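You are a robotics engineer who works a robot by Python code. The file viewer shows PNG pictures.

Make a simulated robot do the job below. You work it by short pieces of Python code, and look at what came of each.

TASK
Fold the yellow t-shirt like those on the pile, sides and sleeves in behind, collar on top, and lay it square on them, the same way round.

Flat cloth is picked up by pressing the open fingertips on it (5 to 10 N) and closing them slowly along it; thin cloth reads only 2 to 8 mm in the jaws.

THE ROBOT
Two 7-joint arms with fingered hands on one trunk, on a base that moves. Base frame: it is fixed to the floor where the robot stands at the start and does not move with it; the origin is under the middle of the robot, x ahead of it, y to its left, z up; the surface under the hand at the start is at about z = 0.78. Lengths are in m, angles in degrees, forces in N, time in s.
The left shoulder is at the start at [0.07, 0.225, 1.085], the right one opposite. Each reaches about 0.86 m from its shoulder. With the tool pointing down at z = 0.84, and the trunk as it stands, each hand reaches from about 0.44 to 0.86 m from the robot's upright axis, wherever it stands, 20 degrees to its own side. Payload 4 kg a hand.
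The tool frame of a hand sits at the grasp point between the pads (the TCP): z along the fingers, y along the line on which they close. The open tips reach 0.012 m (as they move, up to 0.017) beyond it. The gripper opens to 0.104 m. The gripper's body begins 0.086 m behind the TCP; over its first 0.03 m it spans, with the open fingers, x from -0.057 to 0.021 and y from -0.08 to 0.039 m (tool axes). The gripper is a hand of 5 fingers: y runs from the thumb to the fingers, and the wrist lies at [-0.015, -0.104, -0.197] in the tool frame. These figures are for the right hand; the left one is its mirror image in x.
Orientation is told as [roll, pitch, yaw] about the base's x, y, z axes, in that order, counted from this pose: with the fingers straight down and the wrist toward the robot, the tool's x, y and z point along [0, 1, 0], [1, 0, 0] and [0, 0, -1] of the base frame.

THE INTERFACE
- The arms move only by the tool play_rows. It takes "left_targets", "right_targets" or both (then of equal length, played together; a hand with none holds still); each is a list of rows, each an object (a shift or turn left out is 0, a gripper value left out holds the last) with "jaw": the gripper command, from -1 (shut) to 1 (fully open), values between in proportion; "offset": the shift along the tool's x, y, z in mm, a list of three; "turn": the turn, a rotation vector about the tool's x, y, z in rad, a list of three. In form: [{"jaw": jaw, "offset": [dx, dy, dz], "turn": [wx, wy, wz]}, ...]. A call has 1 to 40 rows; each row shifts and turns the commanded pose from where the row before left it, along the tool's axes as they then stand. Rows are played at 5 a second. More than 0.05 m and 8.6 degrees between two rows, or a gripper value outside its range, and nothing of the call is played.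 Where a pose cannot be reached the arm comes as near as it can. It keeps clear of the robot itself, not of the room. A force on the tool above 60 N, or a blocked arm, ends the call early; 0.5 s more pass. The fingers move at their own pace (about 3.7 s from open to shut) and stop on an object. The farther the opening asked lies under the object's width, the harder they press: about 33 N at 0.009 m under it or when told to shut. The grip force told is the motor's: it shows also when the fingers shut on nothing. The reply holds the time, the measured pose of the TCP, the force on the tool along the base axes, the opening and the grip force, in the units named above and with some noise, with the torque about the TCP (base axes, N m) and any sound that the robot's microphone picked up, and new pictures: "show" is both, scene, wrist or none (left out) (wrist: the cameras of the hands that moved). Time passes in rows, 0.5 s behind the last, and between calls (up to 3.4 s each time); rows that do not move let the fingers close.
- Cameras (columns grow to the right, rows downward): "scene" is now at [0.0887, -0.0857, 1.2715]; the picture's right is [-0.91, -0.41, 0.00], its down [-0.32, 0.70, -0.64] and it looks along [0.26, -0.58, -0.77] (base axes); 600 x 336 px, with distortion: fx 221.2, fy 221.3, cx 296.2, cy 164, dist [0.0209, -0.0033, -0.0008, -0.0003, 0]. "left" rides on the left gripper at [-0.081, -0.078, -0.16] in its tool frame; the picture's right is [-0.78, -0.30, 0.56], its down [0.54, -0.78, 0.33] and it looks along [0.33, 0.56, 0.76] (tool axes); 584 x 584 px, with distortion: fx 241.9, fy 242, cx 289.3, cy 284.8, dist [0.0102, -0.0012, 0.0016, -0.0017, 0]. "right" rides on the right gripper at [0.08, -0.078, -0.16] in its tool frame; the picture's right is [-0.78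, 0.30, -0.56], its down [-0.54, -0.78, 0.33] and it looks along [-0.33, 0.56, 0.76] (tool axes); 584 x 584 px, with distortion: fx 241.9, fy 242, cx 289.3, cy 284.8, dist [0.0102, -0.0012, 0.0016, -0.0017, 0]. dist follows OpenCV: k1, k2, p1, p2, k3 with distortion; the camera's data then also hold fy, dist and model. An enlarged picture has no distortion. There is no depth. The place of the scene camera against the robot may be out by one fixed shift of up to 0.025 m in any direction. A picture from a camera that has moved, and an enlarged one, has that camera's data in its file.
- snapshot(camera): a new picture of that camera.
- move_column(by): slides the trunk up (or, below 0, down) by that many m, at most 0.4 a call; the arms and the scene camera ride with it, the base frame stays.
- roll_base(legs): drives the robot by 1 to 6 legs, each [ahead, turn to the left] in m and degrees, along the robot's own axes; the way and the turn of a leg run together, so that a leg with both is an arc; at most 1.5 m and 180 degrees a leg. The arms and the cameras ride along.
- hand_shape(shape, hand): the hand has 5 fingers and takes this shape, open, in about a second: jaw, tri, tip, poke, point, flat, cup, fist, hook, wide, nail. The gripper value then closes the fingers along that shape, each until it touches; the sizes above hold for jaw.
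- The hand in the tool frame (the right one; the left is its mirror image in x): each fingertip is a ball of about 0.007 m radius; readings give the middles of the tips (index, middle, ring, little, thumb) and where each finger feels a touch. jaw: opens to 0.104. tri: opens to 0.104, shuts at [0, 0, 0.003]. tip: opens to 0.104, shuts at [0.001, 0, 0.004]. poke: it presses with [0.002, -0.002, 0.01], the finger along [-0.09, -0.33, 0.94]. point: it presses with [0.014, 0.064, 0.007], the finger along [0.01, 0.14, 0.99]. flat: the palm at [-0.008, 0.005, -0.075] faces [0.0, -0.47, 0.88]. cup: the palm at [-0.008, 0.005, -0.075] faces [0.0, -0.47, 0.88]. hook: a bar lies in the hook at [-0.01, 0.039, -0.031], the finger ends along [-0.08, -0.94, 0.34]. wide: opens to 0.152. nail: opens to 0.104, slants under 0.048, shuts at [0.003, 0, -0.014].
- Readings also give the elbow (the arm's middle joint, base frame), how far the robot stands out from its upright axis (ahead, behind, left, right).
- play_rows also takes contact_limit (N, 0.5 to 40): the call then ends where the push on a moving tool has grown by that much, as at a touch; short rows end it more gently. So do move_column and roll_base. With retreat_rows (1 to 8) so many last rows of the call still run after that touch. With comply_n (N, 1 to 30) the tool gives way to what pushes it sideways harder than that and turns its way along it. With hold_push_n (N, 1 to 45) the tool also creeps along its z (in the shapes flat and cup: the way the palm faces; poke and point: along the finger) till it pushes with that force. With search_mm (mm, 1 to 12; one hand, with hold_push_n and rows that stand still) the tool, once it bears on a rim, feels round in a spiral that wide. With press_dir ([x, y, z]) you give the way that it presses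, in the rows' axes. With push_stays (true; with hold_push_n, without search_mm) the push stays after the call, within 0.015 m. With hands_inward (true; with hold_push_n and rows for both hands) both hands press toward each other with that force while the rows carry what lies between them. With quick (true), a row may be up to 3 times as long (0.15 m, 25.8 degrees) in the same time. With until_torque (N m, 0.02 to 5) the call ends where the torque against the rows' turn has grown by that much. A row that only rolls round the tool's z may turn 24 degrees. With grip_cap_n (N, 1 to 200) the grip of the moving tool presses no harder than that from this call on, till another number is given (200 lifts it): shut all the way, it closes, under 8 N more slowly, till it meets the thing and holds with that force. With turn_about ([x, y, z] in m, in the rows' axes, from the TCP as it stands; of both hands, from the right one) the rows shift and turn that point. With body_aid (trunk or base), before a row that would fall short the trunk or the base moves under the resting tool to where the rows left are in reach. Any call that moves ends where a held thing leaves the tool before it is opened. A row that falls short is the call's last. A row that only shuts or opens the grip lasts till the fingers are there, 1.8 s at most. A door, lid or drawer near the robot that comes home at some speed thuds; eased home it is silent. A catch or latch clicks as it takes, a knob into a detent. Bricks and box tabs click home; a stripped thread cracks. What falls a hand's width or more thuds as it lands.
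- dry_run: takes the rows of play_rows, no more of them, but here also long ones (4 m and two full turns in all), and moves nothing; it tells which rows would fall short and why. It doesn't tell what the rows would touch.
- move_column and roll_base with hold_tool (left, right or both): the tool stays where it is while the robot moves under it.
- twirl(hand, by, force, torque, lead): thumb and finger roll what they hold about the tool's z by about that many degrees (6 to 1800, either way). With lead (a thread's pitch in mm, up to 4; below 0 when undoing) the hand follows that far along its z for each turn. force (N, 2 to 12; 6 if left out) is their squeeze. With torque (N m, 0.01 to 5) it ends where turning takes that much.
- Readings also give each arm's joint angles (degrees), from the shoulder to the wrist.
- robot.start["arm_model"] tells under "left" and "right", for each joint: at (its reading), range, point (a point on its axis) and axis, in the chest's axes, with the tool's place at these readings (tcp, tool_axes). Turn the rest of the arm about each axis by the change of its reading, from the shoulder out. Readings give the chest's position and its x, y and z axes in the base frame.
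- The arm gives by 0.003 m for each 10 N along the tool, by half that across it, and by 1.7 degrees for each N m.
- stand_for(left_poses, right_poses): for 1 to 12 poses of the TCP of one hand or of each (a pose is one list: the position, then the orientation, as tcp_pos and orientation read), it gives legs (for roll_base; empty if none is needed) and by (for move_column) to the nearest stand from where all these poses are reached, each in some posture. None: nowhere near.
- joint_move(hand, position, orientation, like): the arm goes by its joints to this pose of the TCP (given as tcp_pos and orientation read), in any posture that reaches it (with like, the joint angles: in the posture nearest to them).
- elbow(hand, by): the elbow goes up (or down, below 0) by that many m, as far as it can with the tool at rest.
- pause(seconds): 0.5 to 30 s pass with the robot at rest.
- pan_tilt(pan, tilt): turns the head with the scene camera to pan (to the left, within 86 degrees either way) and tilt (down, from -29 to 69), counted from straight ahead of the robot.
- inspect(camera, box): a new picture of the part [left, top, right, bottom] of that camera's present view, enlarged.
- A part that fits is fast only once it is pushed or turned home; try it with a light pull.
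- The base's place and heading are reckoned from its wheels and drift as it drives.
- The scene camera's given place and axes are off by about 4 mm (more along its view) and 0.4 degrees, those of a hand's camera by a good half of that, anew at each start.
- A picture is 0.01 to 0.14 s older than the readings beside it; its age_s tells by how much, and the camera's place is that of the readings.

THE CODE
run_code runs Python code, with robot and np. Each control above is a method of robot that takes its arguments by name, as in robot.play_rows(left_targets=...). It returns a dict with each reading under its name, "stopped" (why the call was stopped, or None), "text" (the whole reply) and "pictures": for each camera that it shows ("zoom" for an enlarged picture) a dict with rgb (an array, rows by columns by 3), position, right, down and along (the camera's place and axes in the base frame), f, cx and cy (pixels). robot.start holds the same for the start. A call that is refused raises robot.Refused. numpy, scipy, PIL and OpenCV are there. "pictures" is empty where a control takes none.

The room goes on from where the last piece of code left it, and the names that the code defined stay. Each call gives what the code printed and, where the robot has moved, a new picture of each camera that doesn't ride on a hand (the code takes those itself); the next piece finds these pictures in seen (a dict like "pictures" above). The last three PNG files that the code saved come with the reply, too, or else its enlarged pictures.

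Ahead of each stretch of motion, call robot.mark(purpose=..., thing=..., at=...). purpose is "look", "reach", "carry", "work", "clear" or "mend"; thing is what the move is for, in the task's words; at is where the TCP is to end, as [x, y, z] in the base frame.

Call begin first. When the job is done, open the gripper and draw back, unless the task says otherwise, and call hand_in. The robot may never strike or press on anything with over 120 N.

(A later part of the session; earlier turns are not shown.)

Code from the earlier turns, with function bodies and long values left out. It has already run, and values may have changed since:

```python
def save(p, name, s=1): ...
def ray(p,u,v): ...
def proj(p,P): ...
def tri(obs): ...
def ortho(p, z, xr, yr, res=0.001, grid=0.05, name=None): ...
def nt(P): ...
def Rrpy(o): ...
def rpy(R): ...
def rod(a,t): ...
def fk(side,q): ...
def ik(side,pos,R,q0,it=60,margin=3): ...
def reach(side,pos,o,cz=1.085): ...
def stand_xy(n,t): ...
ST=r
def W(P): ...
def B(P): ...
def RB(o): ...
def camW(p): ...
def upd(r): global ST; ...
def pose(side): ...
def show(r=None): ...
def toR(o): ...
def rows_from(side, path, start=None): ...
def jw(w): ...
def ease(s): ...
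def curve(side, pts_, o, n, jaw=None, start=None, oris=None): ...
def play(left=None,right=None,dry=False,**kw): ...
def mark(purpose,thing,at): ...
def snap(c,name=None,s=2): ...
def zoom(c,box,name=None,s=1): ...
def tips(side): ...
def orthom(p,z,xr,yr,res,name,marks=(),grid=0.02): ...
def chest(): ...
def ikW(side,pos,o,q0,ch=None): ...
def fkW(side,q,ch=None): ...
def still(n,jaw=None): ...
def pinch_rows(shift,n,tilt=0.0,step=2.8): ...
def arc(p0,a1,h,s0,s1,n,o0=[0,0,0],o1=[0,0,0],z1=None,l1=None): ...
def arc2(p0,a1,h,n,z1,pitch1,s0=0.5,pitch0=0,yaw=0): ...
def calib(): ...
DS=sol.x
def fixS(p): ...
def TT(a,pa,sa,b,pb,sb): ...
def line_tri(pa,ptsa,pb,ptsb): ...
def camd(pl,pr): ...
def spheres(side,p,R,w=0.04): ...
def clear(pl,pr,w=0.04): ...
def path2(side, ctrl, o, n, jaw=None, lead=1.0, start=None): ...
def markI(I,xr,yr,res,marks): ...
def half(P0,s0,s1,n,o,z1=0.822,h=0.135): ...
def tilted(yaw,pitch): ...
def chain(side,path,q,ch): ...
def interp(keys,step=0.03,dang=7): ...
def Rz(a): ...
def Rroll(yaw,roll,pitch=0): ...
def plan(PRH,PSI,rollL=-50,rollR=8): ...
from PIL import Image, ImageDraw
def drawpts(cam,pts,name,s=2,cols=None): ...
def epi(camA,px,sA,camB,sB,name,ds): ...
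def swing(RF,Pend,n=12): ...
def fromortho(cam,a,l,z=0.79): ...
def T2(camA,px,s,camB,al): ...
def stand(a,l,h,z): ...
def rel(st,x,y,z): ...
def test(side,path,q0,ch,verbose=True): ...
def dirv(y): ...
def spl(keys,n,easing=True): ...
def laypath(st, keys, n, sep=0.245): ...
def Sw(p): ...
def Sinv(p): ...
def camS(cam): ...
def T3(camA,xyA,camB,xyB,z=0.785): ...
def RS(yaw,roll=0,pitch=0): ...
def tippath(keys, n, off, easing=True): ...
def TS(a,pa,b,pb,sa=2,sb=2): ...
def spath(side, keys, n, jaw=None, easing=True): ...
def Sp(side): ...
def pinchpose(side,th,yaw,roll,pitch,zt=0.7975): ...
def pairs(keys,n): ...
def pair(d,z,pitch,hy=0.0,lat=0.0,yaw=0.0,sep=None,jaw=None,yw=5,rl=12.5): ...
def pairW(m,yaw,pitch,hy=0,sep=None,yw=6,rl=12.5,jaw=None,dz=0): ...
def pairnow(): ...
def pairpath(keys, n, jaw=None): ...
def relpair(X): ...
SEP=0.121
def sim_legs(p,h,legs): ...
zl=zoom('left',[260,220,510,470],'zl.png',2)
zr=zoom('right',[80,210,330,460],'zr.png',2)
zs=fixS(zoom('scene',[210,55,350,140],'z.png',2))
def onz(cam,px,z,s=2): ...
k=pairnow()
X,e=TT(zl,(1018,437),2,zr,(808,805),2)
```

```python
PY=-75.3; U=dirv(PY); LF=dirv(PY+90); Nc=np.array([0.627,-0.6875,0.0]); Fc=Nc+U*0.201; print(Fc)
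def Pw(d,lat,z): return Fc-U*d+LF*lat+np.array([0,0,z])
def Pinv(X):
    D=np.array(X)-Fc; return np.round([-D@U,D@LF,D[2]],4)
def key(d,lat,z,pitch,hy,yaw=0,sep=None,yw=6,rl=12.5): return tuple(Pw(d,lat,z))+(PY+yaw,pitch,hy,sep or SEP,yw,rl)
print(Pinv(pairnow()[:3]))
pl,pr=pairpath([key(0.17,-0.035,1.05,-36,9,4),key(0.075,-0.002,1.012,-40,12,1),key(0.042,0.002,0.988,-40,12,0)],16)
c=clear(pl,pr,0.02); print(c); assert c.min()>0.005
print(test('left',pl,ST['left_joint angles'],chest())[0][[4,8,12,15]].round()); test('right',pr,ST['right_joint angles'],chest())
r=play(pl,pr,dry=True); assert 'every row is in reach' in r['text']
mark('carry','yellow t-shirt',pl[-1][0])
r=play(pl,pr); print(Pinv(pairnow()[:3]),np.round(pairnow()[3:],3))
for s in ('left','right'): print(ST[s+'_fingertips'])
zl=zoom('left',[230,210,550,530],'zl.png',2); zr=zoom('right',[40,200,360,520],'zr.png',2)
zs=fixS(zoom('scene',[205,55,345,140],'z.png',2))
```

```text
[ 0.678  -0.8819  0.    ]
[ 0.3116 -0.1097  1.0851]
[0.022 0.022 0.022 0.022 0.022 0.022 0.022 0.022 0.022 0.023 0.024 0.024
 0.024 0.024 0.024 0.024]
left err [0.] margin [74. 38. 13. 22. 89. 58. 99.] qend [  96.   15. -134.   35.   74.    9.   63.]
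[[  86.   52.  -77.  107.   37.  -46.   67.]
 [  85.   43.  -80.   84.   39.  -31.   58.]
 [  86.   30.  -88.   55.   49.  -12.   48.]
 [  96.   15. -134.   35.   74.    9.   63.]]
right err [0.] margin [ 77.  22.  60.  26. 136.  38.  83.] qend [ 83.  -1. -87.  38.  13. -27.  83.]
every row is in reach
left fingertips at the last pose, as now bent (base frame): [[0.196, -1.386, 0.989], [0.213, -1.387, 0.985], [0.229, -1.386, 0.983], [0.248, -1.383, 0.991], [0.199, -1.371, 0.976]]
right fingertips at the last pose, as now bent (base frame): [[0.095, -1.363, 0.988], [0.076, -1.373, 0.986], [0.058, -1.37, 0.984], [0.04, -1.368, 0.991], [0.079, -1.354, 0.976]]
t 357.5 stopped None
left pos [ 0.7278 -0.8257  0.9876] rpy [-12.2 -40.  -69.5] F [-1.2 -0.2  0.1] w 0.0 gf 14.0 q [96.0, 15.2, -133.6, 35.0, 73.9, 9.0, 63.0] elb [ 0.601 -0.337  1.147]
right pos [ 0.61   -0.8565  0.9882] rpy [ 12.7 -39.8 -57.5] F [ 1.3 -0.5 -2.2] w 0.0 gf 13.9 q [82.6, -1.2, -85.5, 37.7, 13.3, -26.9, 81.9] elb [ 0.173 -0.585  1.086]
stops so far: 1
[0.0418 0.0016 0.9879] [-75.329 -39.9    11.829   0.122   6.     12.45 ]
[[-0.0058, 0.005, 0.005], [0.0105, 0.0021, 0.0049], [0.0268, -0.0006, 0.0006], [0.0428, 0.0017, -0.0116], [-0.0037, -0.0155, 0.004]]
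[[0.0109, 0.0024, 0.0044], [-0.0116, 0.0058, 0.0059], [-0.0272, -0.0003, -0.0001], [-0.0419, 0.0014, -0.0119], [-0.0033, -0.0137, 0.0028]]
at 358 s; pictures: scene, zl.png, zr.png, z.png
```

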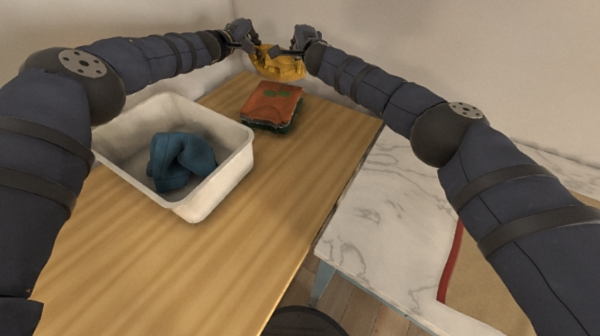

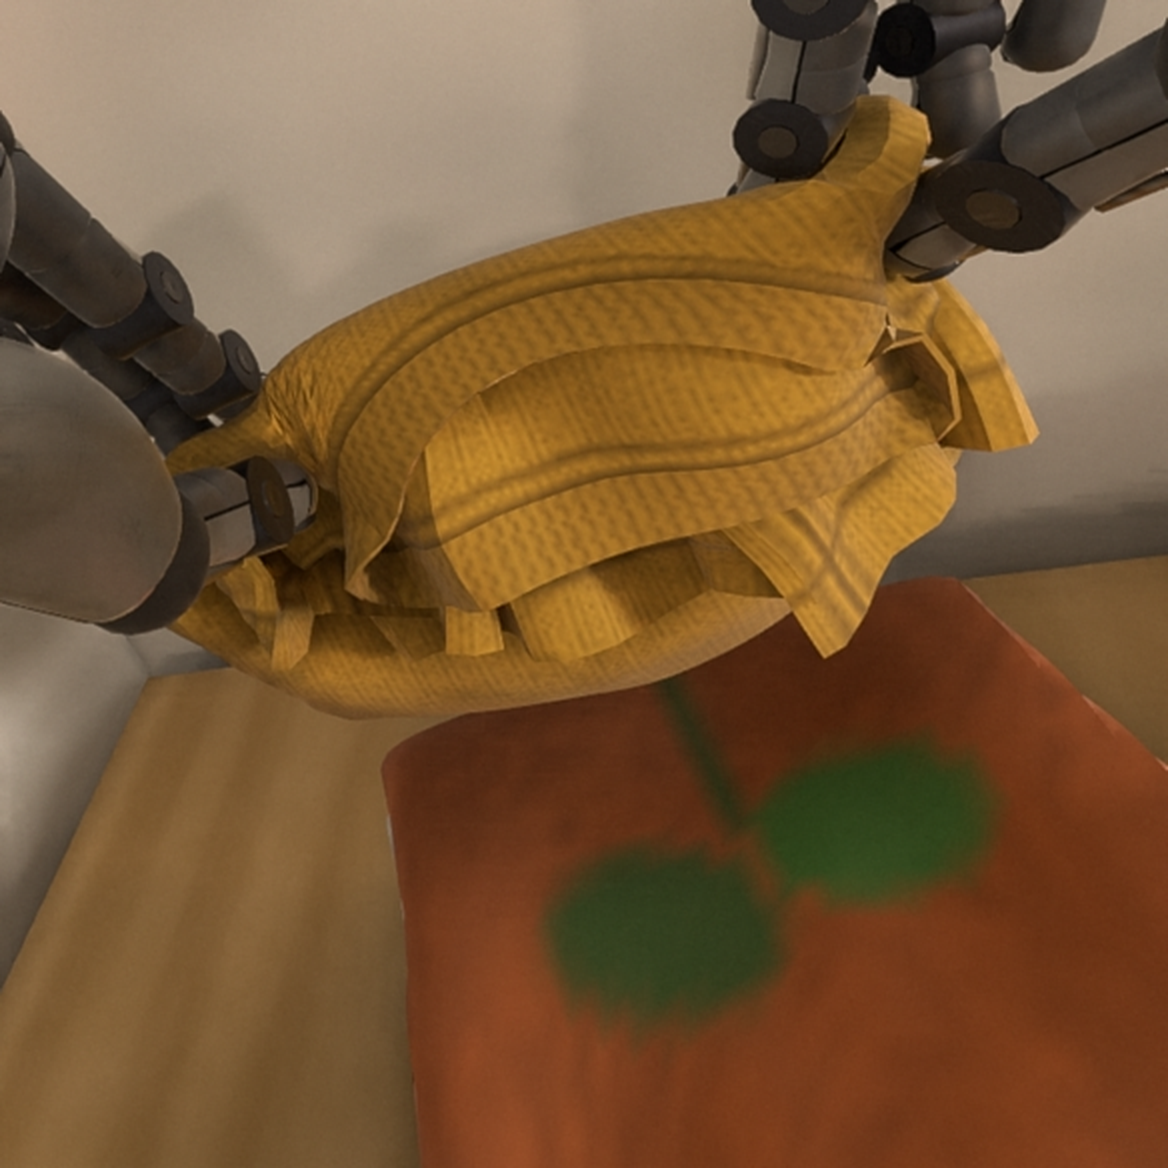

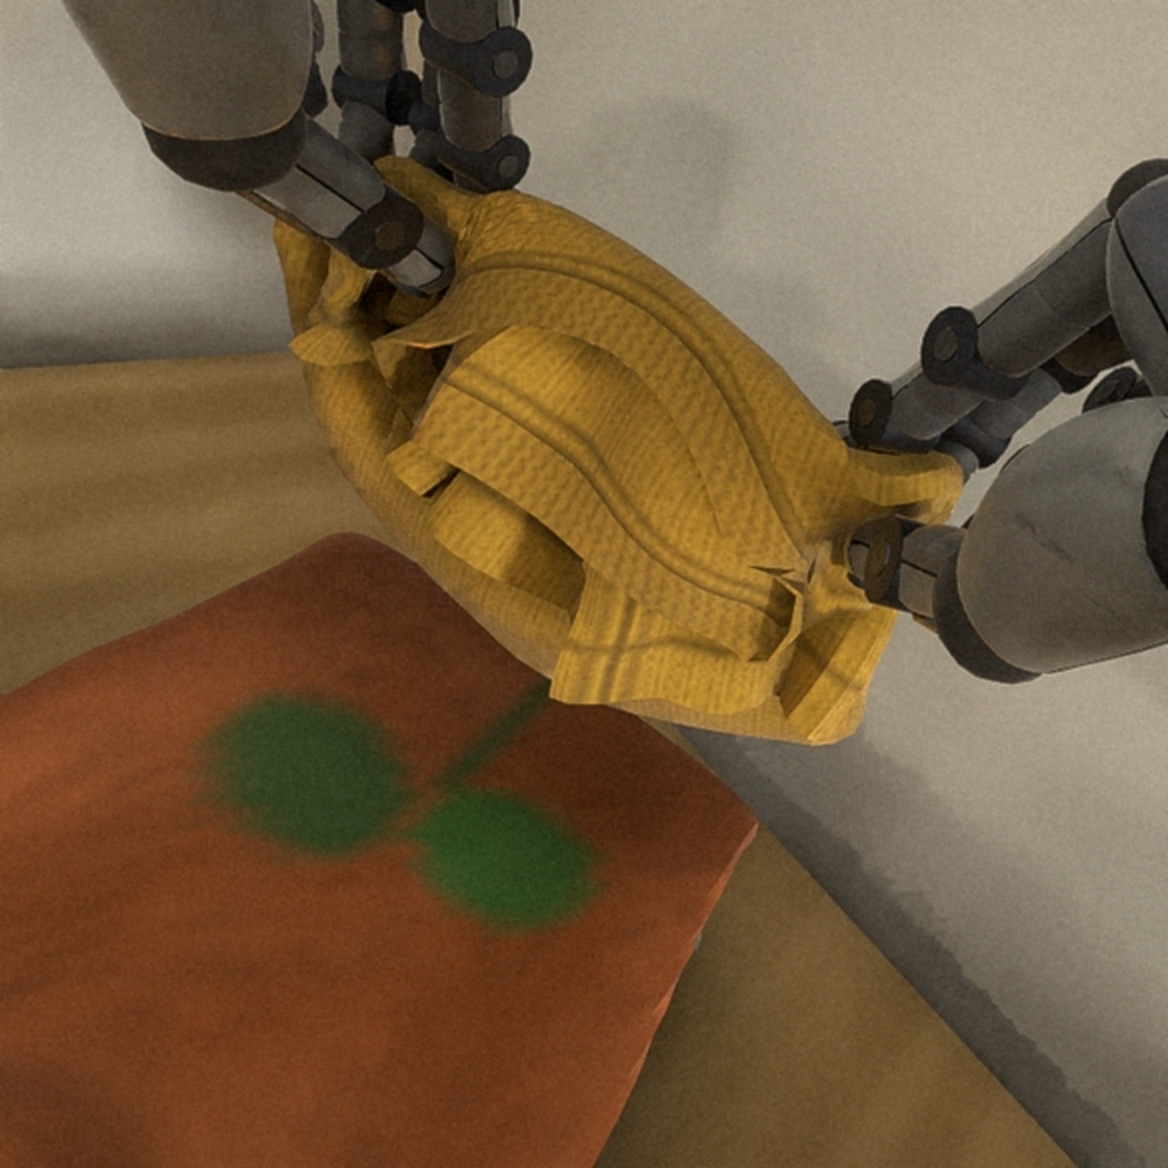

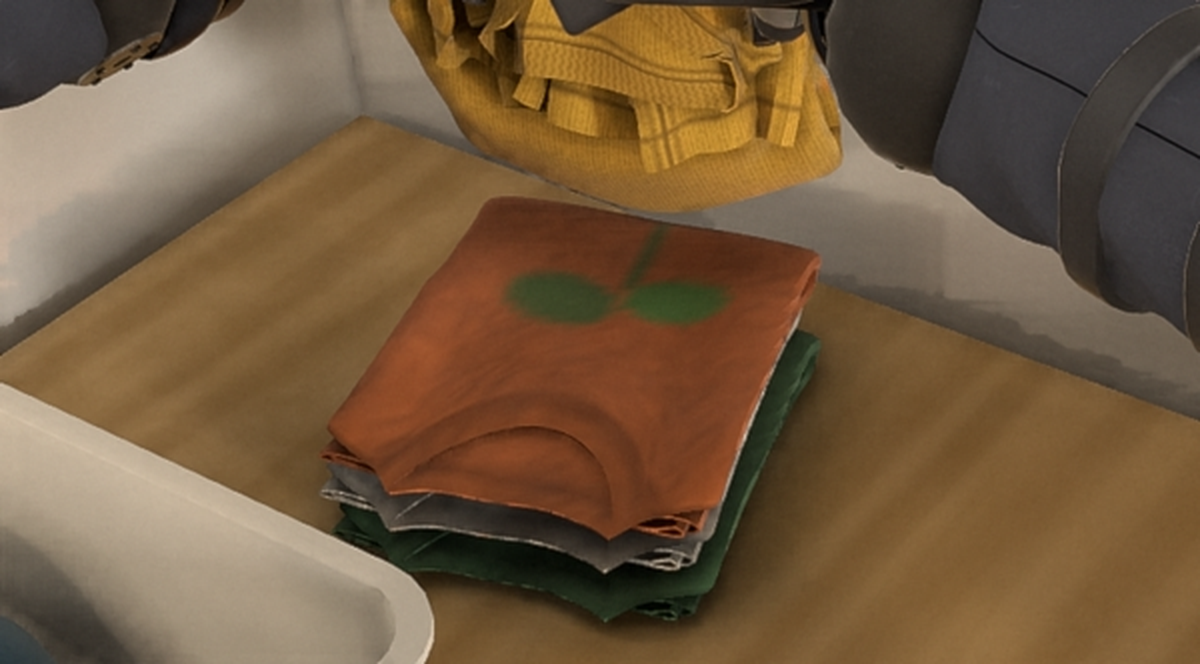

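```python
for nm,a,pa,b_,pb in [('farL',zl,(387,757),zr,(335,536)),('farR',zl,(958,580),zr,(756,822)),('stem end',zl,(741,826),zr,(440,785)),('leafL',zl,(663,935),zr,(308,773)),('leafR',zl,(875,820),zr,(505,858)),('foldL',zl,(345,716),zr,(345,475)),('foldR',zl,(958,455),zr,(850,740)),('hem tip',zl,(827,657),zr,(551,697)),('band L',zl,(485,610),zr,(418,442))]:
    X,e=TT(a,pa,2,b_,pb,2); print(nm,Pinv(X),e, np.round(proj(zs,X[None])*2))
cl=snap('left'); cr=snap('right')
def camP(cam):
    q=dict(cam); M=np.stack([U,LF,[0,0,1]],1); q['position']=M.T@(cam['position']-Fc)
    for k_ in ('right','down','along'): q[k_]=M.T@np.array(cam[k_])
    return q
ims=[ortho(camP(c_),0.842,(-0.26,0.05),(-0.13,0.13),res=0.0005,grid=0.02) for c_ in (cl,cr,zs)]
I=Image.new('RGB',(sum(m.width for m in ims),ims[0].height))
for i,m in enumerate(ims): I.paste(m,(i*ims[0].width,0))
I.save('o.png')
```

```text
farL [-0.0033  0.0902  0.8409] 0.0019 [[463. 195.]]
farR [-0.0013 -0.0755  0.8477] 0.0002 [[780. 243.]]
stem end [0.0431 0.0012 0.8413] 0.0003 [[597. 279.]]
leafL [0.0609 0.0273 0.8395] 0.0003 [[531. 293.]]
leafR [ 0.0503 -0.0257  0.8437] 0.0002 [[645. 293.]]
foldL [-0.0014  0.0938  0.8642] 0.0012 [[448. 152.]]
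foldR [-0.0046 -0.0857  0.8855] 0.0025 [[804. 170.]]
hem tip [ 0.0741 -0.025   0.9195] 0.0001 [[614. 169.]]
band L [0.0728 0.0253 0.9512] 0.0004 [[496.  76.]]
at 358 s; pictures: o.png
```

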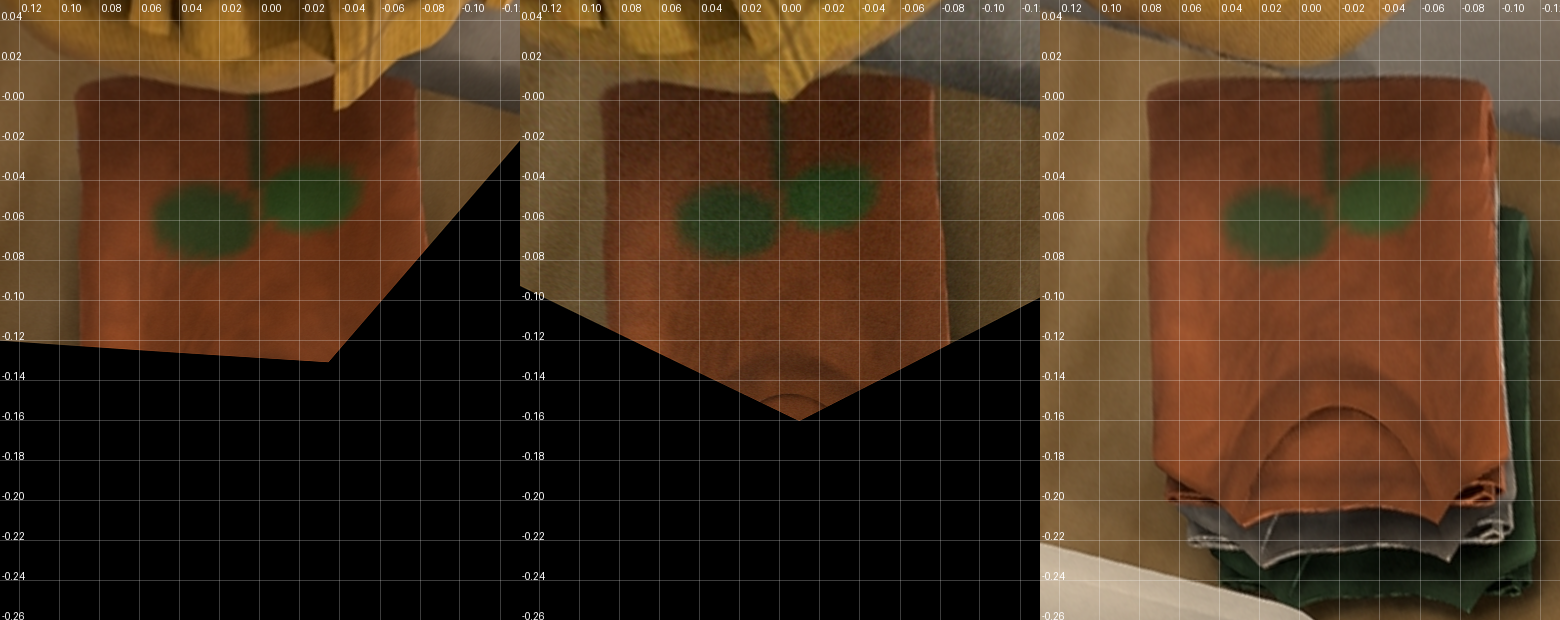

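```python
pl,pr=pairpath([key(0.043,0.003,0.962,-38,11,1),key(0.060,0.003,0.936,-30,8,2),key(0.089,0.003,0.908,-18,3,3)],14)
c=clear(pl,pr,0.02); print(c); assert c.min()>0.005
Q,E=test('left',pl,ST['left_joint angles'],chest()); print(Q[::2].round()); Q,E=test('right',pr,ST['right_joint angles'],chest()); print(Q[::4].round())
r=play(pl,pr,dry=True)
```

```text
[0.024 0.024 0.024 0.023 0.023 0.022 0.021 0.02  0.018 0.017 0.016 0.015
 0.014 0.013]
left err [0.] margin [74. 36.  3. 28. 90. 90. 35.] qend [  95.   13. -144.   30.    8.   25.  137.]
[[  96.   15. -134.   35.   74.    9.   64.]
 [  95.   15. -135.   34.   74.   10.   64.]
 [  94.   13. -140.   32.   72.   11.   72.]
 [  95.   13. -144.   33.   54.   12.   93.]
 [  96.   13. -144.   33.   31.   15.  115.]
 [  95.   14. -144.   32.   17.   19.  129.]
 [  95.   13. -144.   30.   10.   23.  135.]]
right err [0.] margin [ 88.  16.  60.  30. 123.  75.  90.] qend [ 81.  -7. -85.  32.  41. -40.  63.]
[[ 82.  -2. -86.  37.  13. -27.  82.]
 [ 81.  -3. -86.  33.  16. -25.  80.]
 [ 81.  -5. -87.  33.  32. -32.  70.]
 [ 81.  -7. -85.  32.  40. -39.  64.]]
every row is in reach
left fingertips at the last pose, as now bent (base frame): [[0.204, -1.336, 0.907], [0.221, -1.337, 0.903], [0.237, -1.337, 0.902], [0.256, -1.339, 0.911], [0.209, -1.317, 0.901]]
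right fingertips at the last pose, as now bent (base frame): [[0.103, -1.321, 0.907], [0.083, -1.328, 0.902], [0.065, -1.322, 0.902], [0.048, -1.322, 0.911], [0.088, -1.307, 0.9]]
at 358 s; pictures: scene
```

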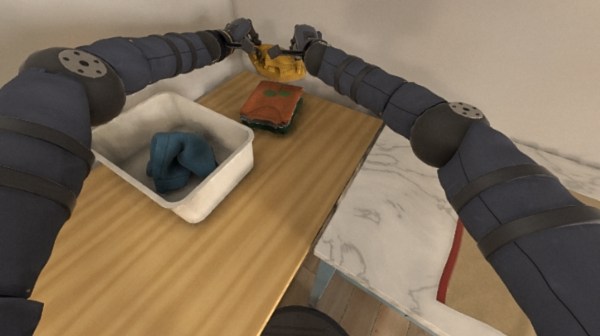

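```python
mark('carry','yellow t-shirt',pl[-1][0])
r=play(pl,pr); print(Pinv(pairnow()[:3]),np.round(pairnow()[3:],3))
for s in ('left','right'): print(ST[s+'_fingertips'])
zl=zoom('left',[230,200,570,540],'zl.png',2); zr=zoom('right',[20,190,360,530],'zr.png',2)
zs=fixS(zoom('scene',[215,60,335,138],'z.png',2))
```

```text
t 361.8 stopped None
left pos [ 0.716  -0.7769  0.9085] rpy [-12.6 -17.8 -75.1] F [-0.5  0.8 -2.3] w 0.0 gf 13.7 q [95.8, 12.5, -147.8, 29.5, 13.0, 25.1, 135.8] elb [ 0.593 -0.345  1.142]
right pos [ 0.6001 -0.8143  0.9079] rpy [ 12.2 -18.3 -63. ] F [ 0.7  0.3 -1.6] w 0.0 gf 13.5 q [82.1, -6.9, -86.6, 31.8, 42.5, -40.0, 63.7] elb [ 0.198 -0.565  1.082]
stops so far: 1
[0.0886 0.0026 0.9082] [-72.148 -18.05    3.098   0.122   6.05   12.4  ]
[[-0.0071, 0.0027, 0.0041], [0.0118, 0.0001, 0.0042], [0.0268, -0.0006, 0.0006], [0.0428, 0.0017, -0.0116], [-0.0045, -0.0158, 0.0038]]
[[0.0018, 0.0043, 0.0039], [-0.0113, 0.0058, 0.005], [-0.0272, -0.0003, -0.0001], [-0.0419, 0.0014, -0.0119], [-0.0071, -0.0147, 0.0031]]
at 362 s; pictures: scene, zl.png, zr.png, z.png
```

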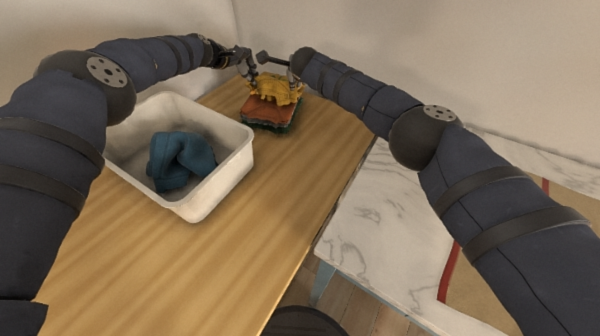

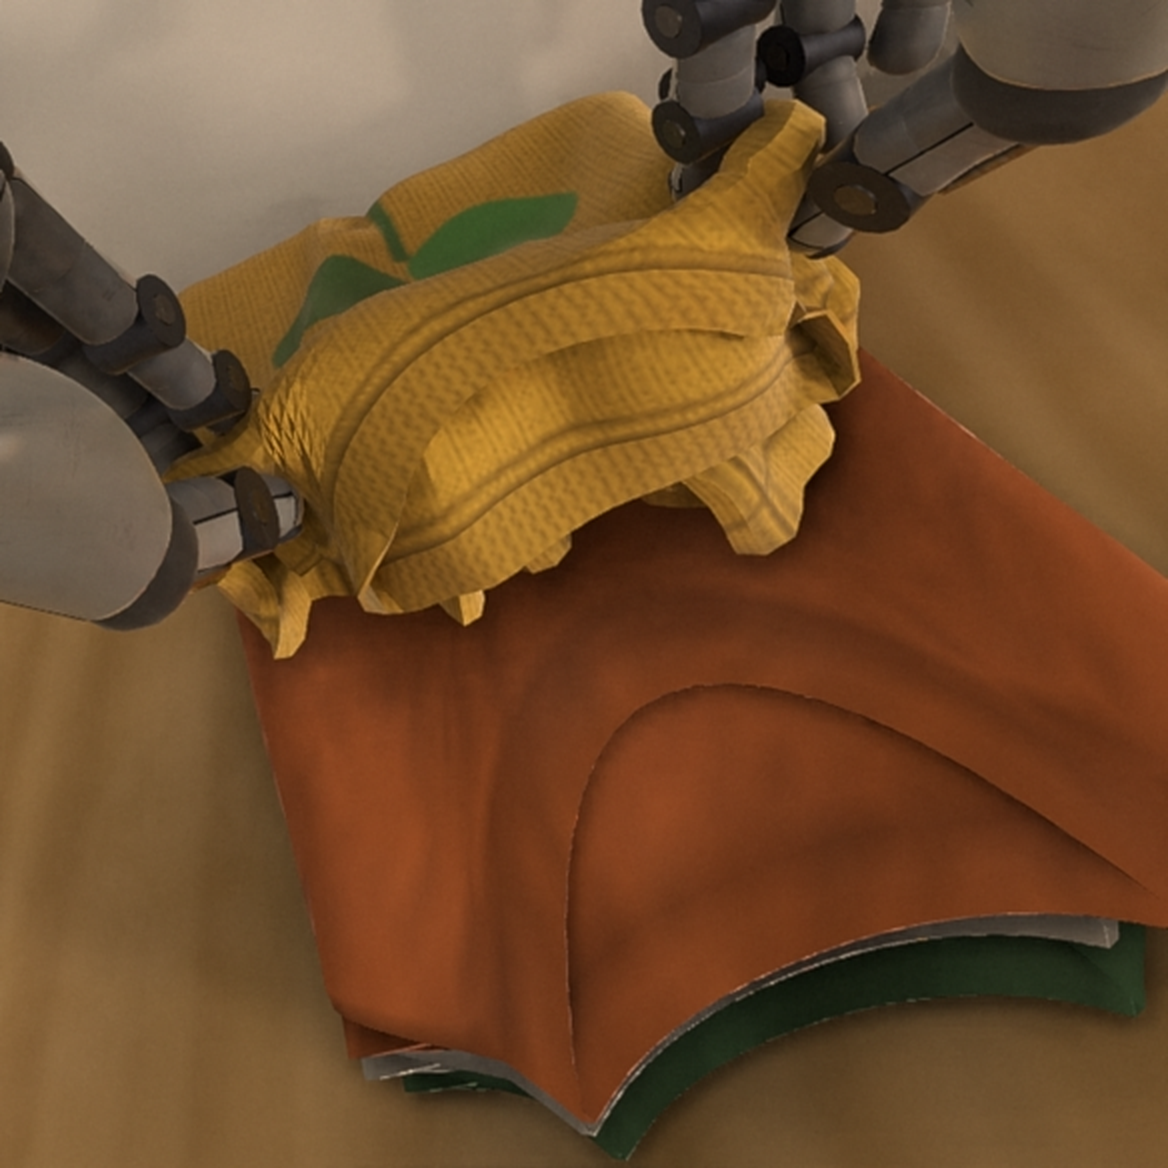

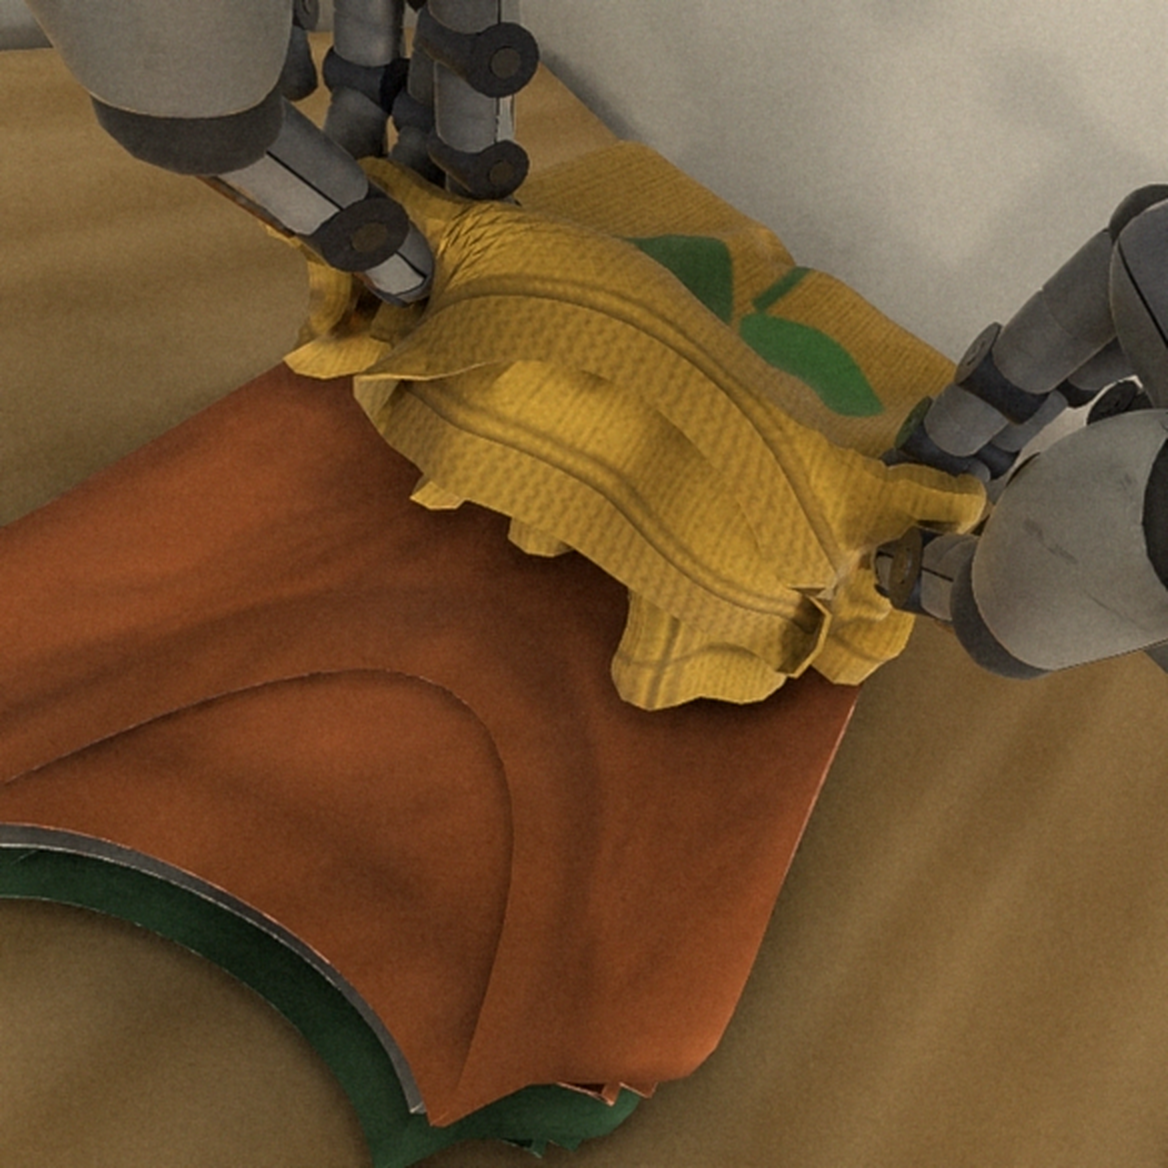

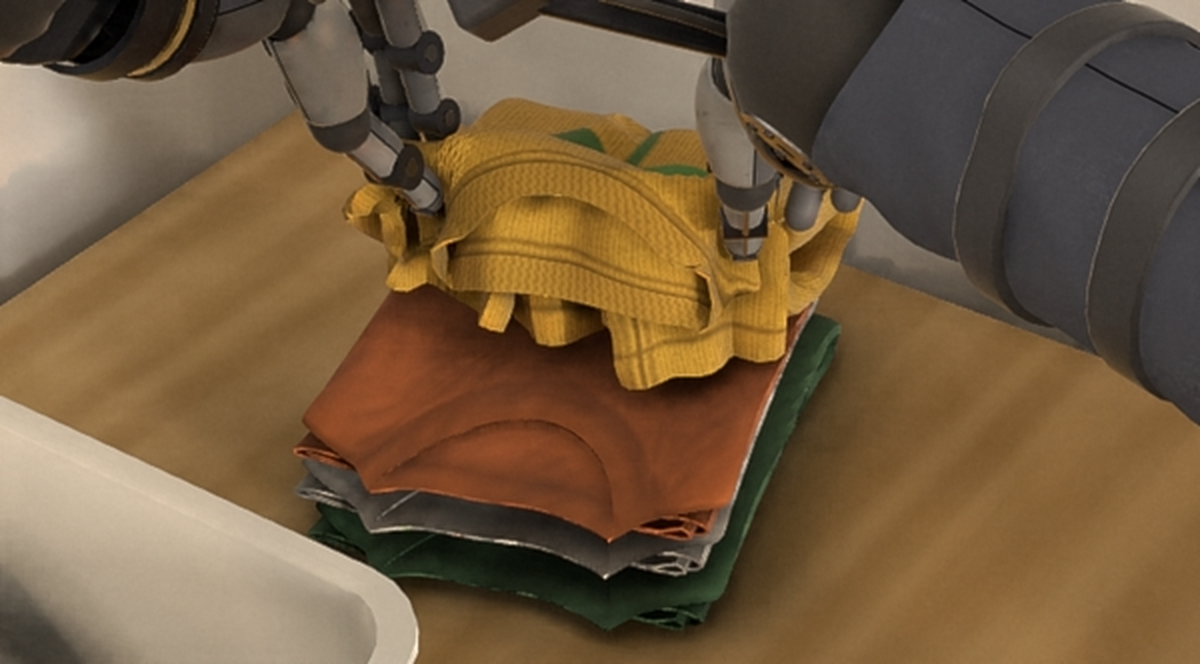

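```python
for nm,pa,pb in [('foldL',(178,296),(632,142)),('stem fold',(370,210),(800,268)),('stem end',(405,258),(757,305)),('leafR tip',(575,197),(882,410)),('hem tip',(755,553),(640,708)),('hem mid',(535,571),(545,555)),('hem tab',(467,625),(412,497)),('hemL',(277,658),(285,358)),('neckL',(362,600),(356,378)),('neckR',(858,385),(808,660)),('band mid',(640,497),(590,562)),('o neckL',(594,1124),None),('o collar',(650,700),(385,671))]:
    if pb is None: continue
    X,e=TT(zl,pa,2,zr,pb,2); print(nm,Pinv(X),e, np.round(proj(zs,X[None])*2))
cl=snap('left'); cr=snap('right')
ims=[ortho(camP(c_),z_,(-0.26,0.05),(-0.13,0.13),res=0.0005,grid=0.02) for c_,z_ in ((cl,0.835),(cr,0.835))]
I=Image.new('RGB',(sum(m.width for m in ims),ims[0].height))
for i,m in enumerate(ims): I.paste(m,(i*ims[0].width,0))
I.save('o.png')
zs2=fixS(zoom('scene',[240,65,312,112],'z.png',2))
```

```text
foldL [0.0006 0.0723 0.8817] 0.0022 [[472.  93.]]
stem fold [0.0029 0.0032 0.8796] 0.0018 [[619. 127.]]
stem end [0.0367 0.0023 0.8851] 0.0012 [[591. 157.]]
leafR tip [ 0.0433 -0.0449  0.8843] 0.0006 [[693. 186.]]
hem tip [ 0.1227 -0.0372  0.8282] 0.0002 [[616. 411.]]
hem mid [0.0988 0.01   0.8157] 0.0004 [[535. 379.]]
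hem tab [0.1275 0.0307 0.8596] 0.0002 [[448. 322.]]
hemL [0.118  0.0759 0.8604] 0.0005 [[356. 287.]]
neckL [0.1284 0.0466 0.8883] 0.0003 [[400. 253.]]
neckR [ 0.1193 -0.0617  0.8782] 0.0021 [[670. 313.]]
band mid [ 0.1285 -0.0126  0.8824] 0.0006 [[542. 294.]]
o collar [0.1586 0.0047 0.8665] 0.0016 [[475. 366.]]
at 362 s; pictures: o.png, z.png
```

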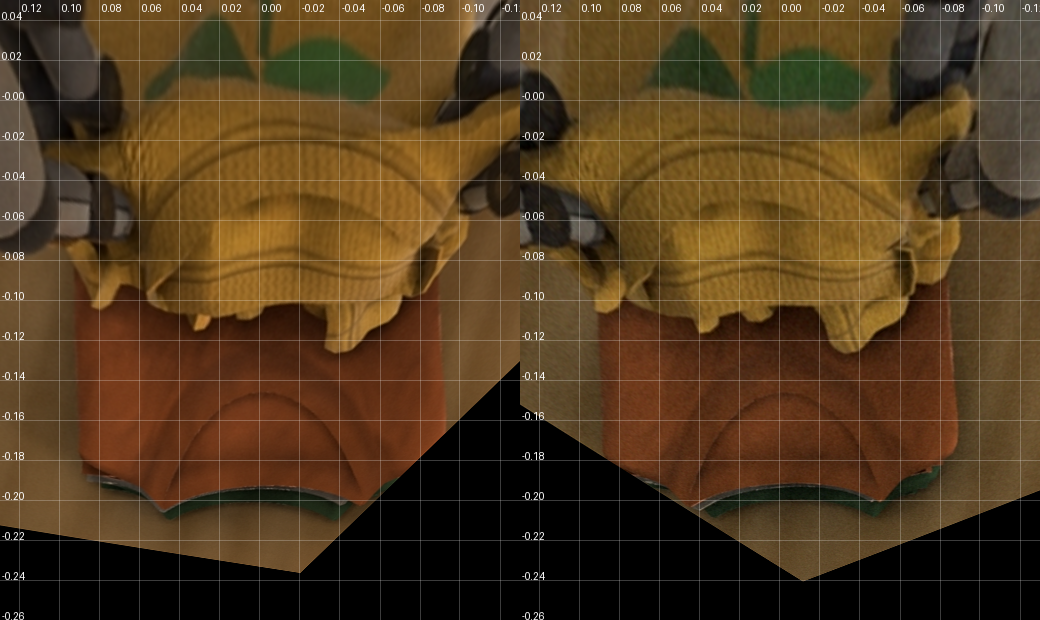

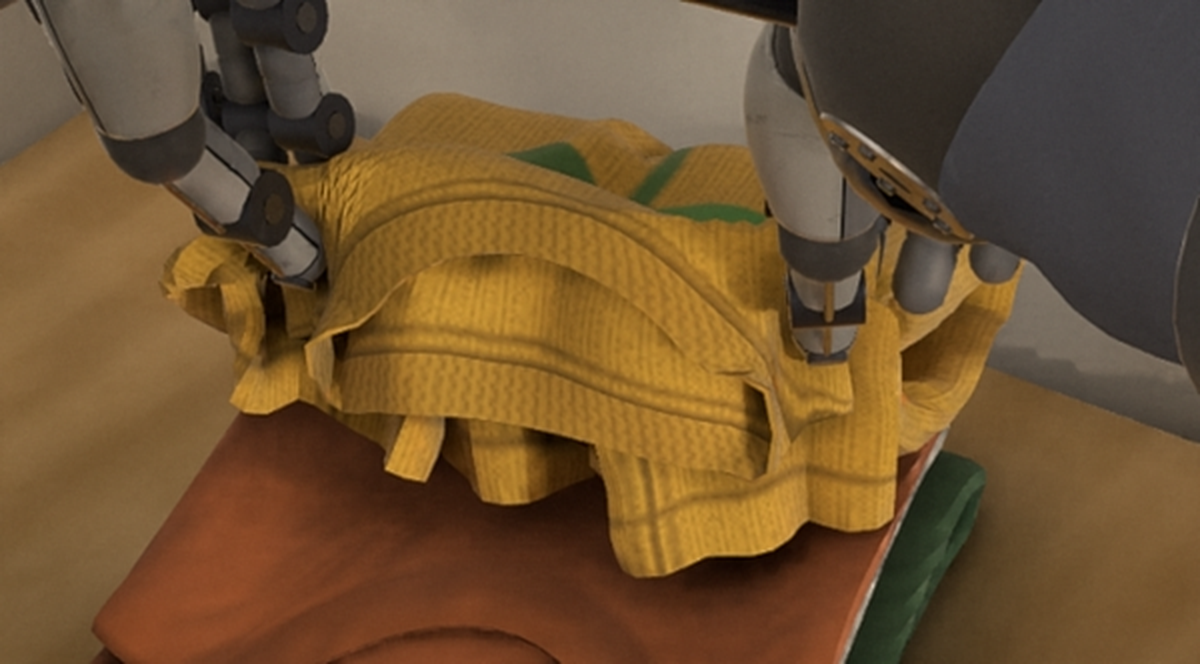

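```python
pl,pr=pairpath([key(0.101,0.0035,0.888,-14,0.5,3),key(0.109,0.004,0.869,-10,-1,3)],8)
c=clear(pl,pr,0.02); print(c); assert c.min()>0.005
Q,E=test('left',pl,ST['left_joint angles'],chest()); Q,E=test('right',pr,ST['right_joint angles'],chest())
e=pairW(*[key(0.14,0.004,0.857,-4,-1,3)[:3]]+list(key(0.14,0.004,0.857,-4,-1,3)[3:]))
r=play(pl+[e[0]],pr+[e[1]],dry=True); assert 'every row is in reach' in r['text']
mark('carry','yellow t-shirt',pl[-1][0])
r=play(pl,pr,contact_limit=7); print(Pinv(pairnow()[:3]),np.round(pairnow()[3:],3))
for s in ('left','right'): print(np.array([Pinv(t) for t in tips(s)]))
zl=zoom('left',[200,150,570,520],'zl.png',2); zr=zoom('right',[15,150,385,520],'zr.png',2)
zs=fixS(zoom('scene',[225,70,325,135],'z.png',2))
```

```text
[0.013 0.013 0.012 0.011 0.011 0.01  0.009 0.009]
left err [0.] margin [ 75.  32.   3.  11. 157.  75.  31.] qend [  87.    9. -144.   13.    3.   40.  141.]
right err [0.] margin [ 88.  11.  61.  22. 116.  71. 107.] qend [ 80. -12. -85.  24.  48. -44.  61.]
every row is in reach
left fingertips at the last pose, as now bent (base frame): [[0.213, -1.282, 0.855], [0.231, -1.284, 0.85], [0.246, -1.287, 0.85], [0.264, -1.293, 0.859], [0.22, -1.264, 0.853]]
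right fingertips at the last pose, as now bent (base frame): [[0.104, -1.271, 0.854], [0.092, -1.273, 0.85], [0.075, -1.268, 0.851], [0.058, -1.268, 0.86], [0.096, -1.253, 0.852]]
t 364.5 stopped stopped in row 8 (right hand): the force on the tool changed by as much as was asked; the commanded pose now lies on the row's line, as far along as the tool got
left pos [ 0.7115 -0.7568  0.8728] rpy [-12.4 -10.6 -79.4] F [-1.5 -0.9  2.3] w 0.0 gf 13.9 q [88.6, 10.2, -143.2, 16.2, 2.4, 38.8, 140.2] elb [ 0.581 -0.354  1.101]
right pos [ 0.5959 -0.7945  0.8747] rpy [ 12.6 -10.6 -67.5] F [ 0.1 -0.6  3.4] w 0.0 gf 14.2 q [80.3, -11.3, -84.1, 25.3, 46.2, -44.7, 61.8] elb [ 0.217 -0.547  1.073]
stops so far: 1 | stopped in row 8 (right hand): the force on the tool changed by as much as was asked; the commanded pose now lies on the row's line, as far along as the tool got
[0.1089 0.0035 0.8738] [-71.97  -10.6    -1.48    0.122   5.95   12.5  ]
[[0.1099 0.0561 0.8709]
 [0.1109 0.0743 0.8664]
 [0.11   0.0901 0.8665]
 [0.108  0.1082 0.8752]
 [0.1278 0.06   0.8672]]
[[ 0.101  -0.054   0.8721]
 [ 0.0971 -0.0661  0.8685]
 [ 0.101  -0.0834  0.8689]
 [ 0.0986 -0.1002  0.8774]
 [ 0.118  -0.0653  0.8675]]
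at 368 s; pictures: scene, zl.png, zr.png, z.png
```

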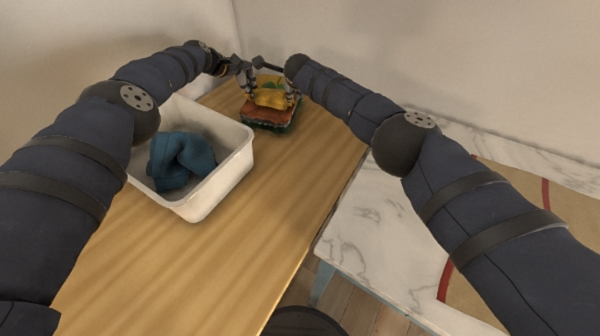

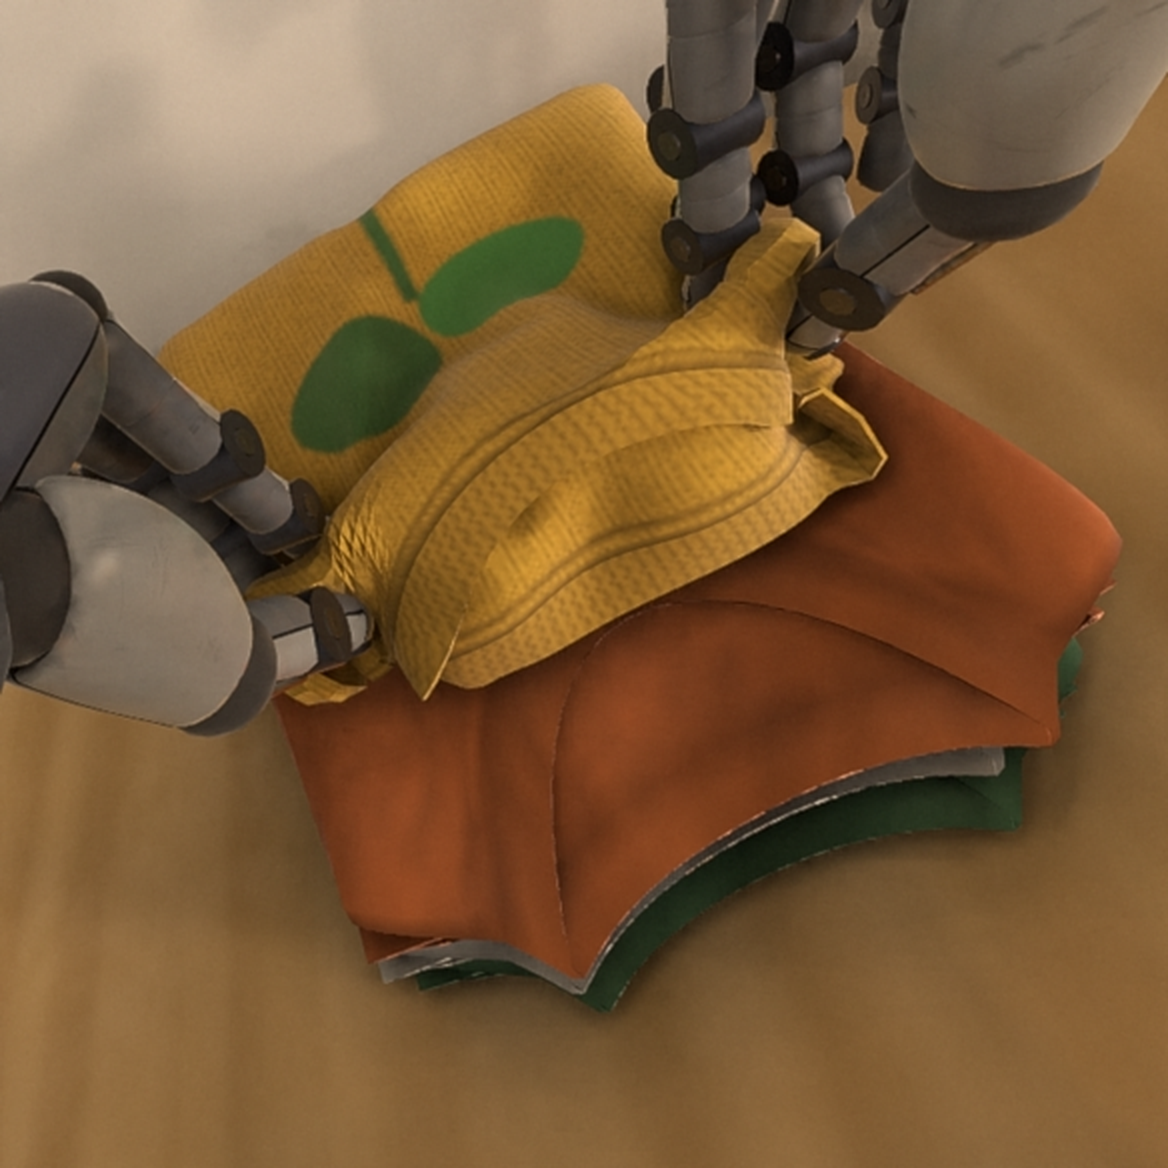

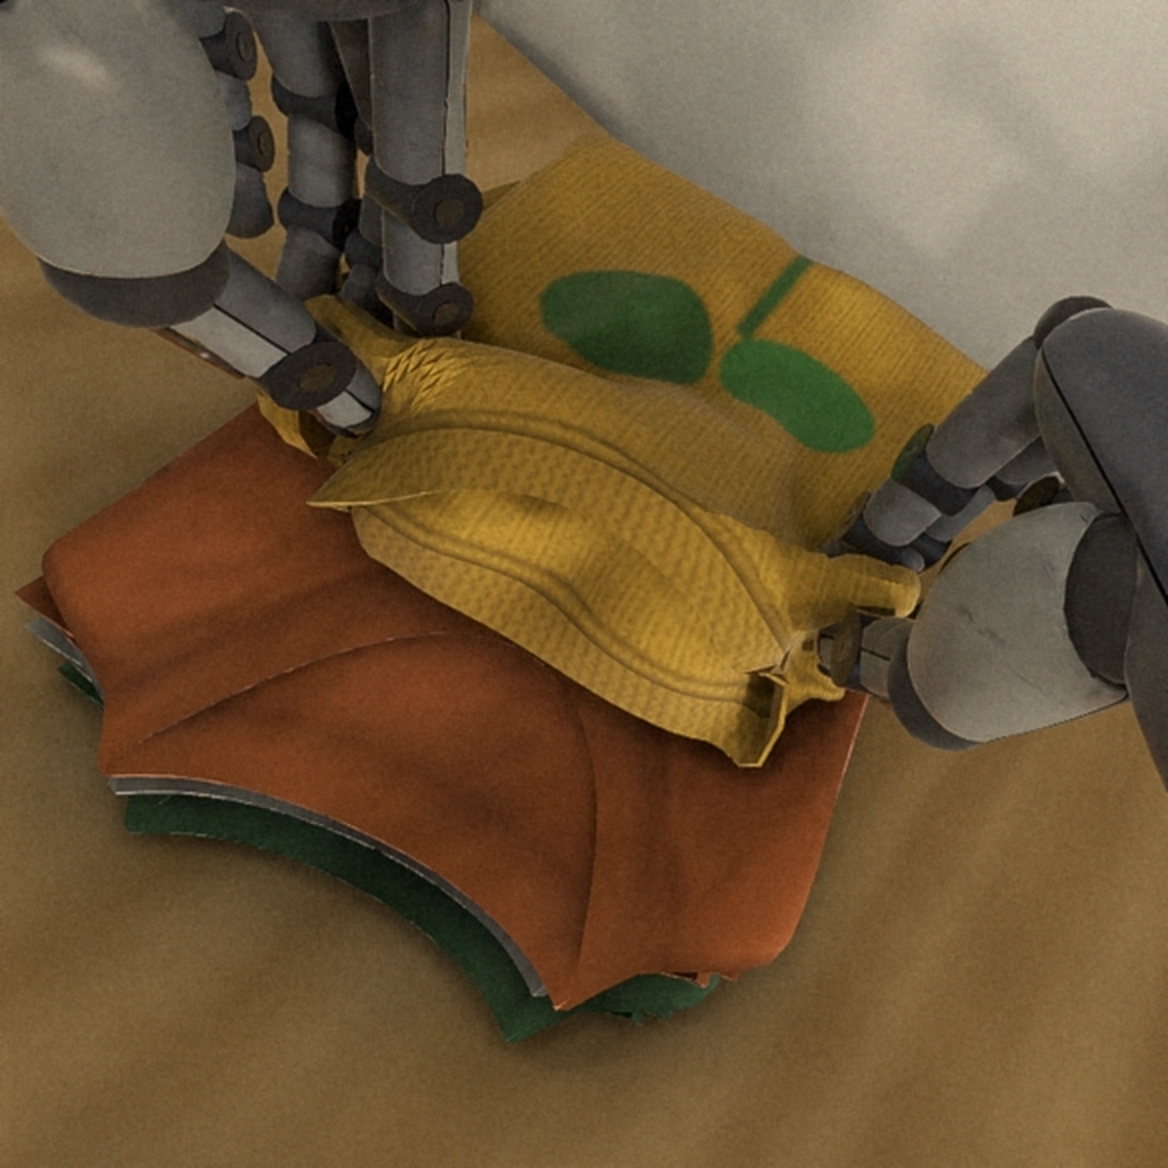

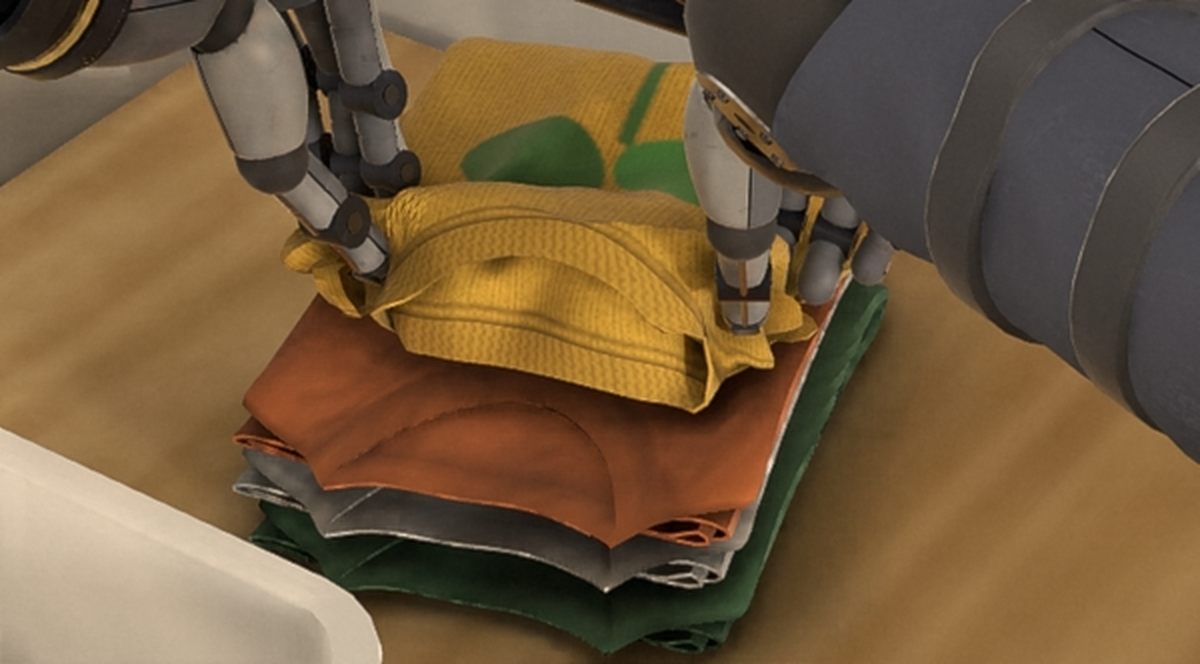

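```python
def openrows(side,shift,lat,n=12,w=0.058):
    R=pose(side)[1]; v=R.T@((-U*shift+LF*lat)/n)*1000
    return [{'jaw':float(jw(w)),'offset':[float(x) for x in v]} for _ in range(n)]+[{'jaw':float(jw(w)),'offset':[0,0,0]}]
mark('work','yellow t-shirt',pose('left')[0]-U*0.028)
r=upd(robot.play_rows(left_targets=openrows('left',0.028,0.004),right_targets=openrows('right',0.033,0.0),hold_push_n=5)); show(r)
for s in ('left','right'): print(np.array([Pinv(t) for t in tips(s)]))
zl=zoom('left',[200,130,570,500],'zl.png',2); zr=zoom('right',[15,130,385,500],'zr.png',2)
zs=fixS(zoom('scene',[225,70,325,135],'z.png',2))
```

```text
t 371.8 stopped None
left pos [ 0.7069 -0.7322  0.8598] rpy [-12.4 -10.6 -79.4] F [-0.1 -0.9  2.1] w 0.0589 gf 0.2 q [95.4, 17.9, -142.9, 38.0, 1.7, 27.0, 137.8] elb [ 0.615 -0.325  1.139]
right pos [ 0.5905 -0.7633  0.8641] rpy [ 12.6 -10.6 -67.5] F [-0.5 -1.   1.5] w 0.0591 gf 0.1 q [78.7, -5.2, -86.2, 41.9, 39.6, -51.1, 73.3] elb [ 0.19  -0.569  1.062]
stops so far: 1
[[0.1021 0.057  0.8635]
 [0.1007 0.0728 0.8594]
 [0.0983 0.0905 0.8607]
 [0.0974 0.1078 0.8692]
 [0.1718 0.0669 0.8501]]
[[ 0.1027 -0.0424  0.8675]
 [ 0.0992 -0.0596  0.8651]
 [ 0.0967 -0.0758  0.865 ]
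 [ 0.0946 -0.0935  0.8736]
 [ 0.1729 -0.0586  0.8548]]
at 372 s; pictures: scene, zl.png, zr.png, z.png
```

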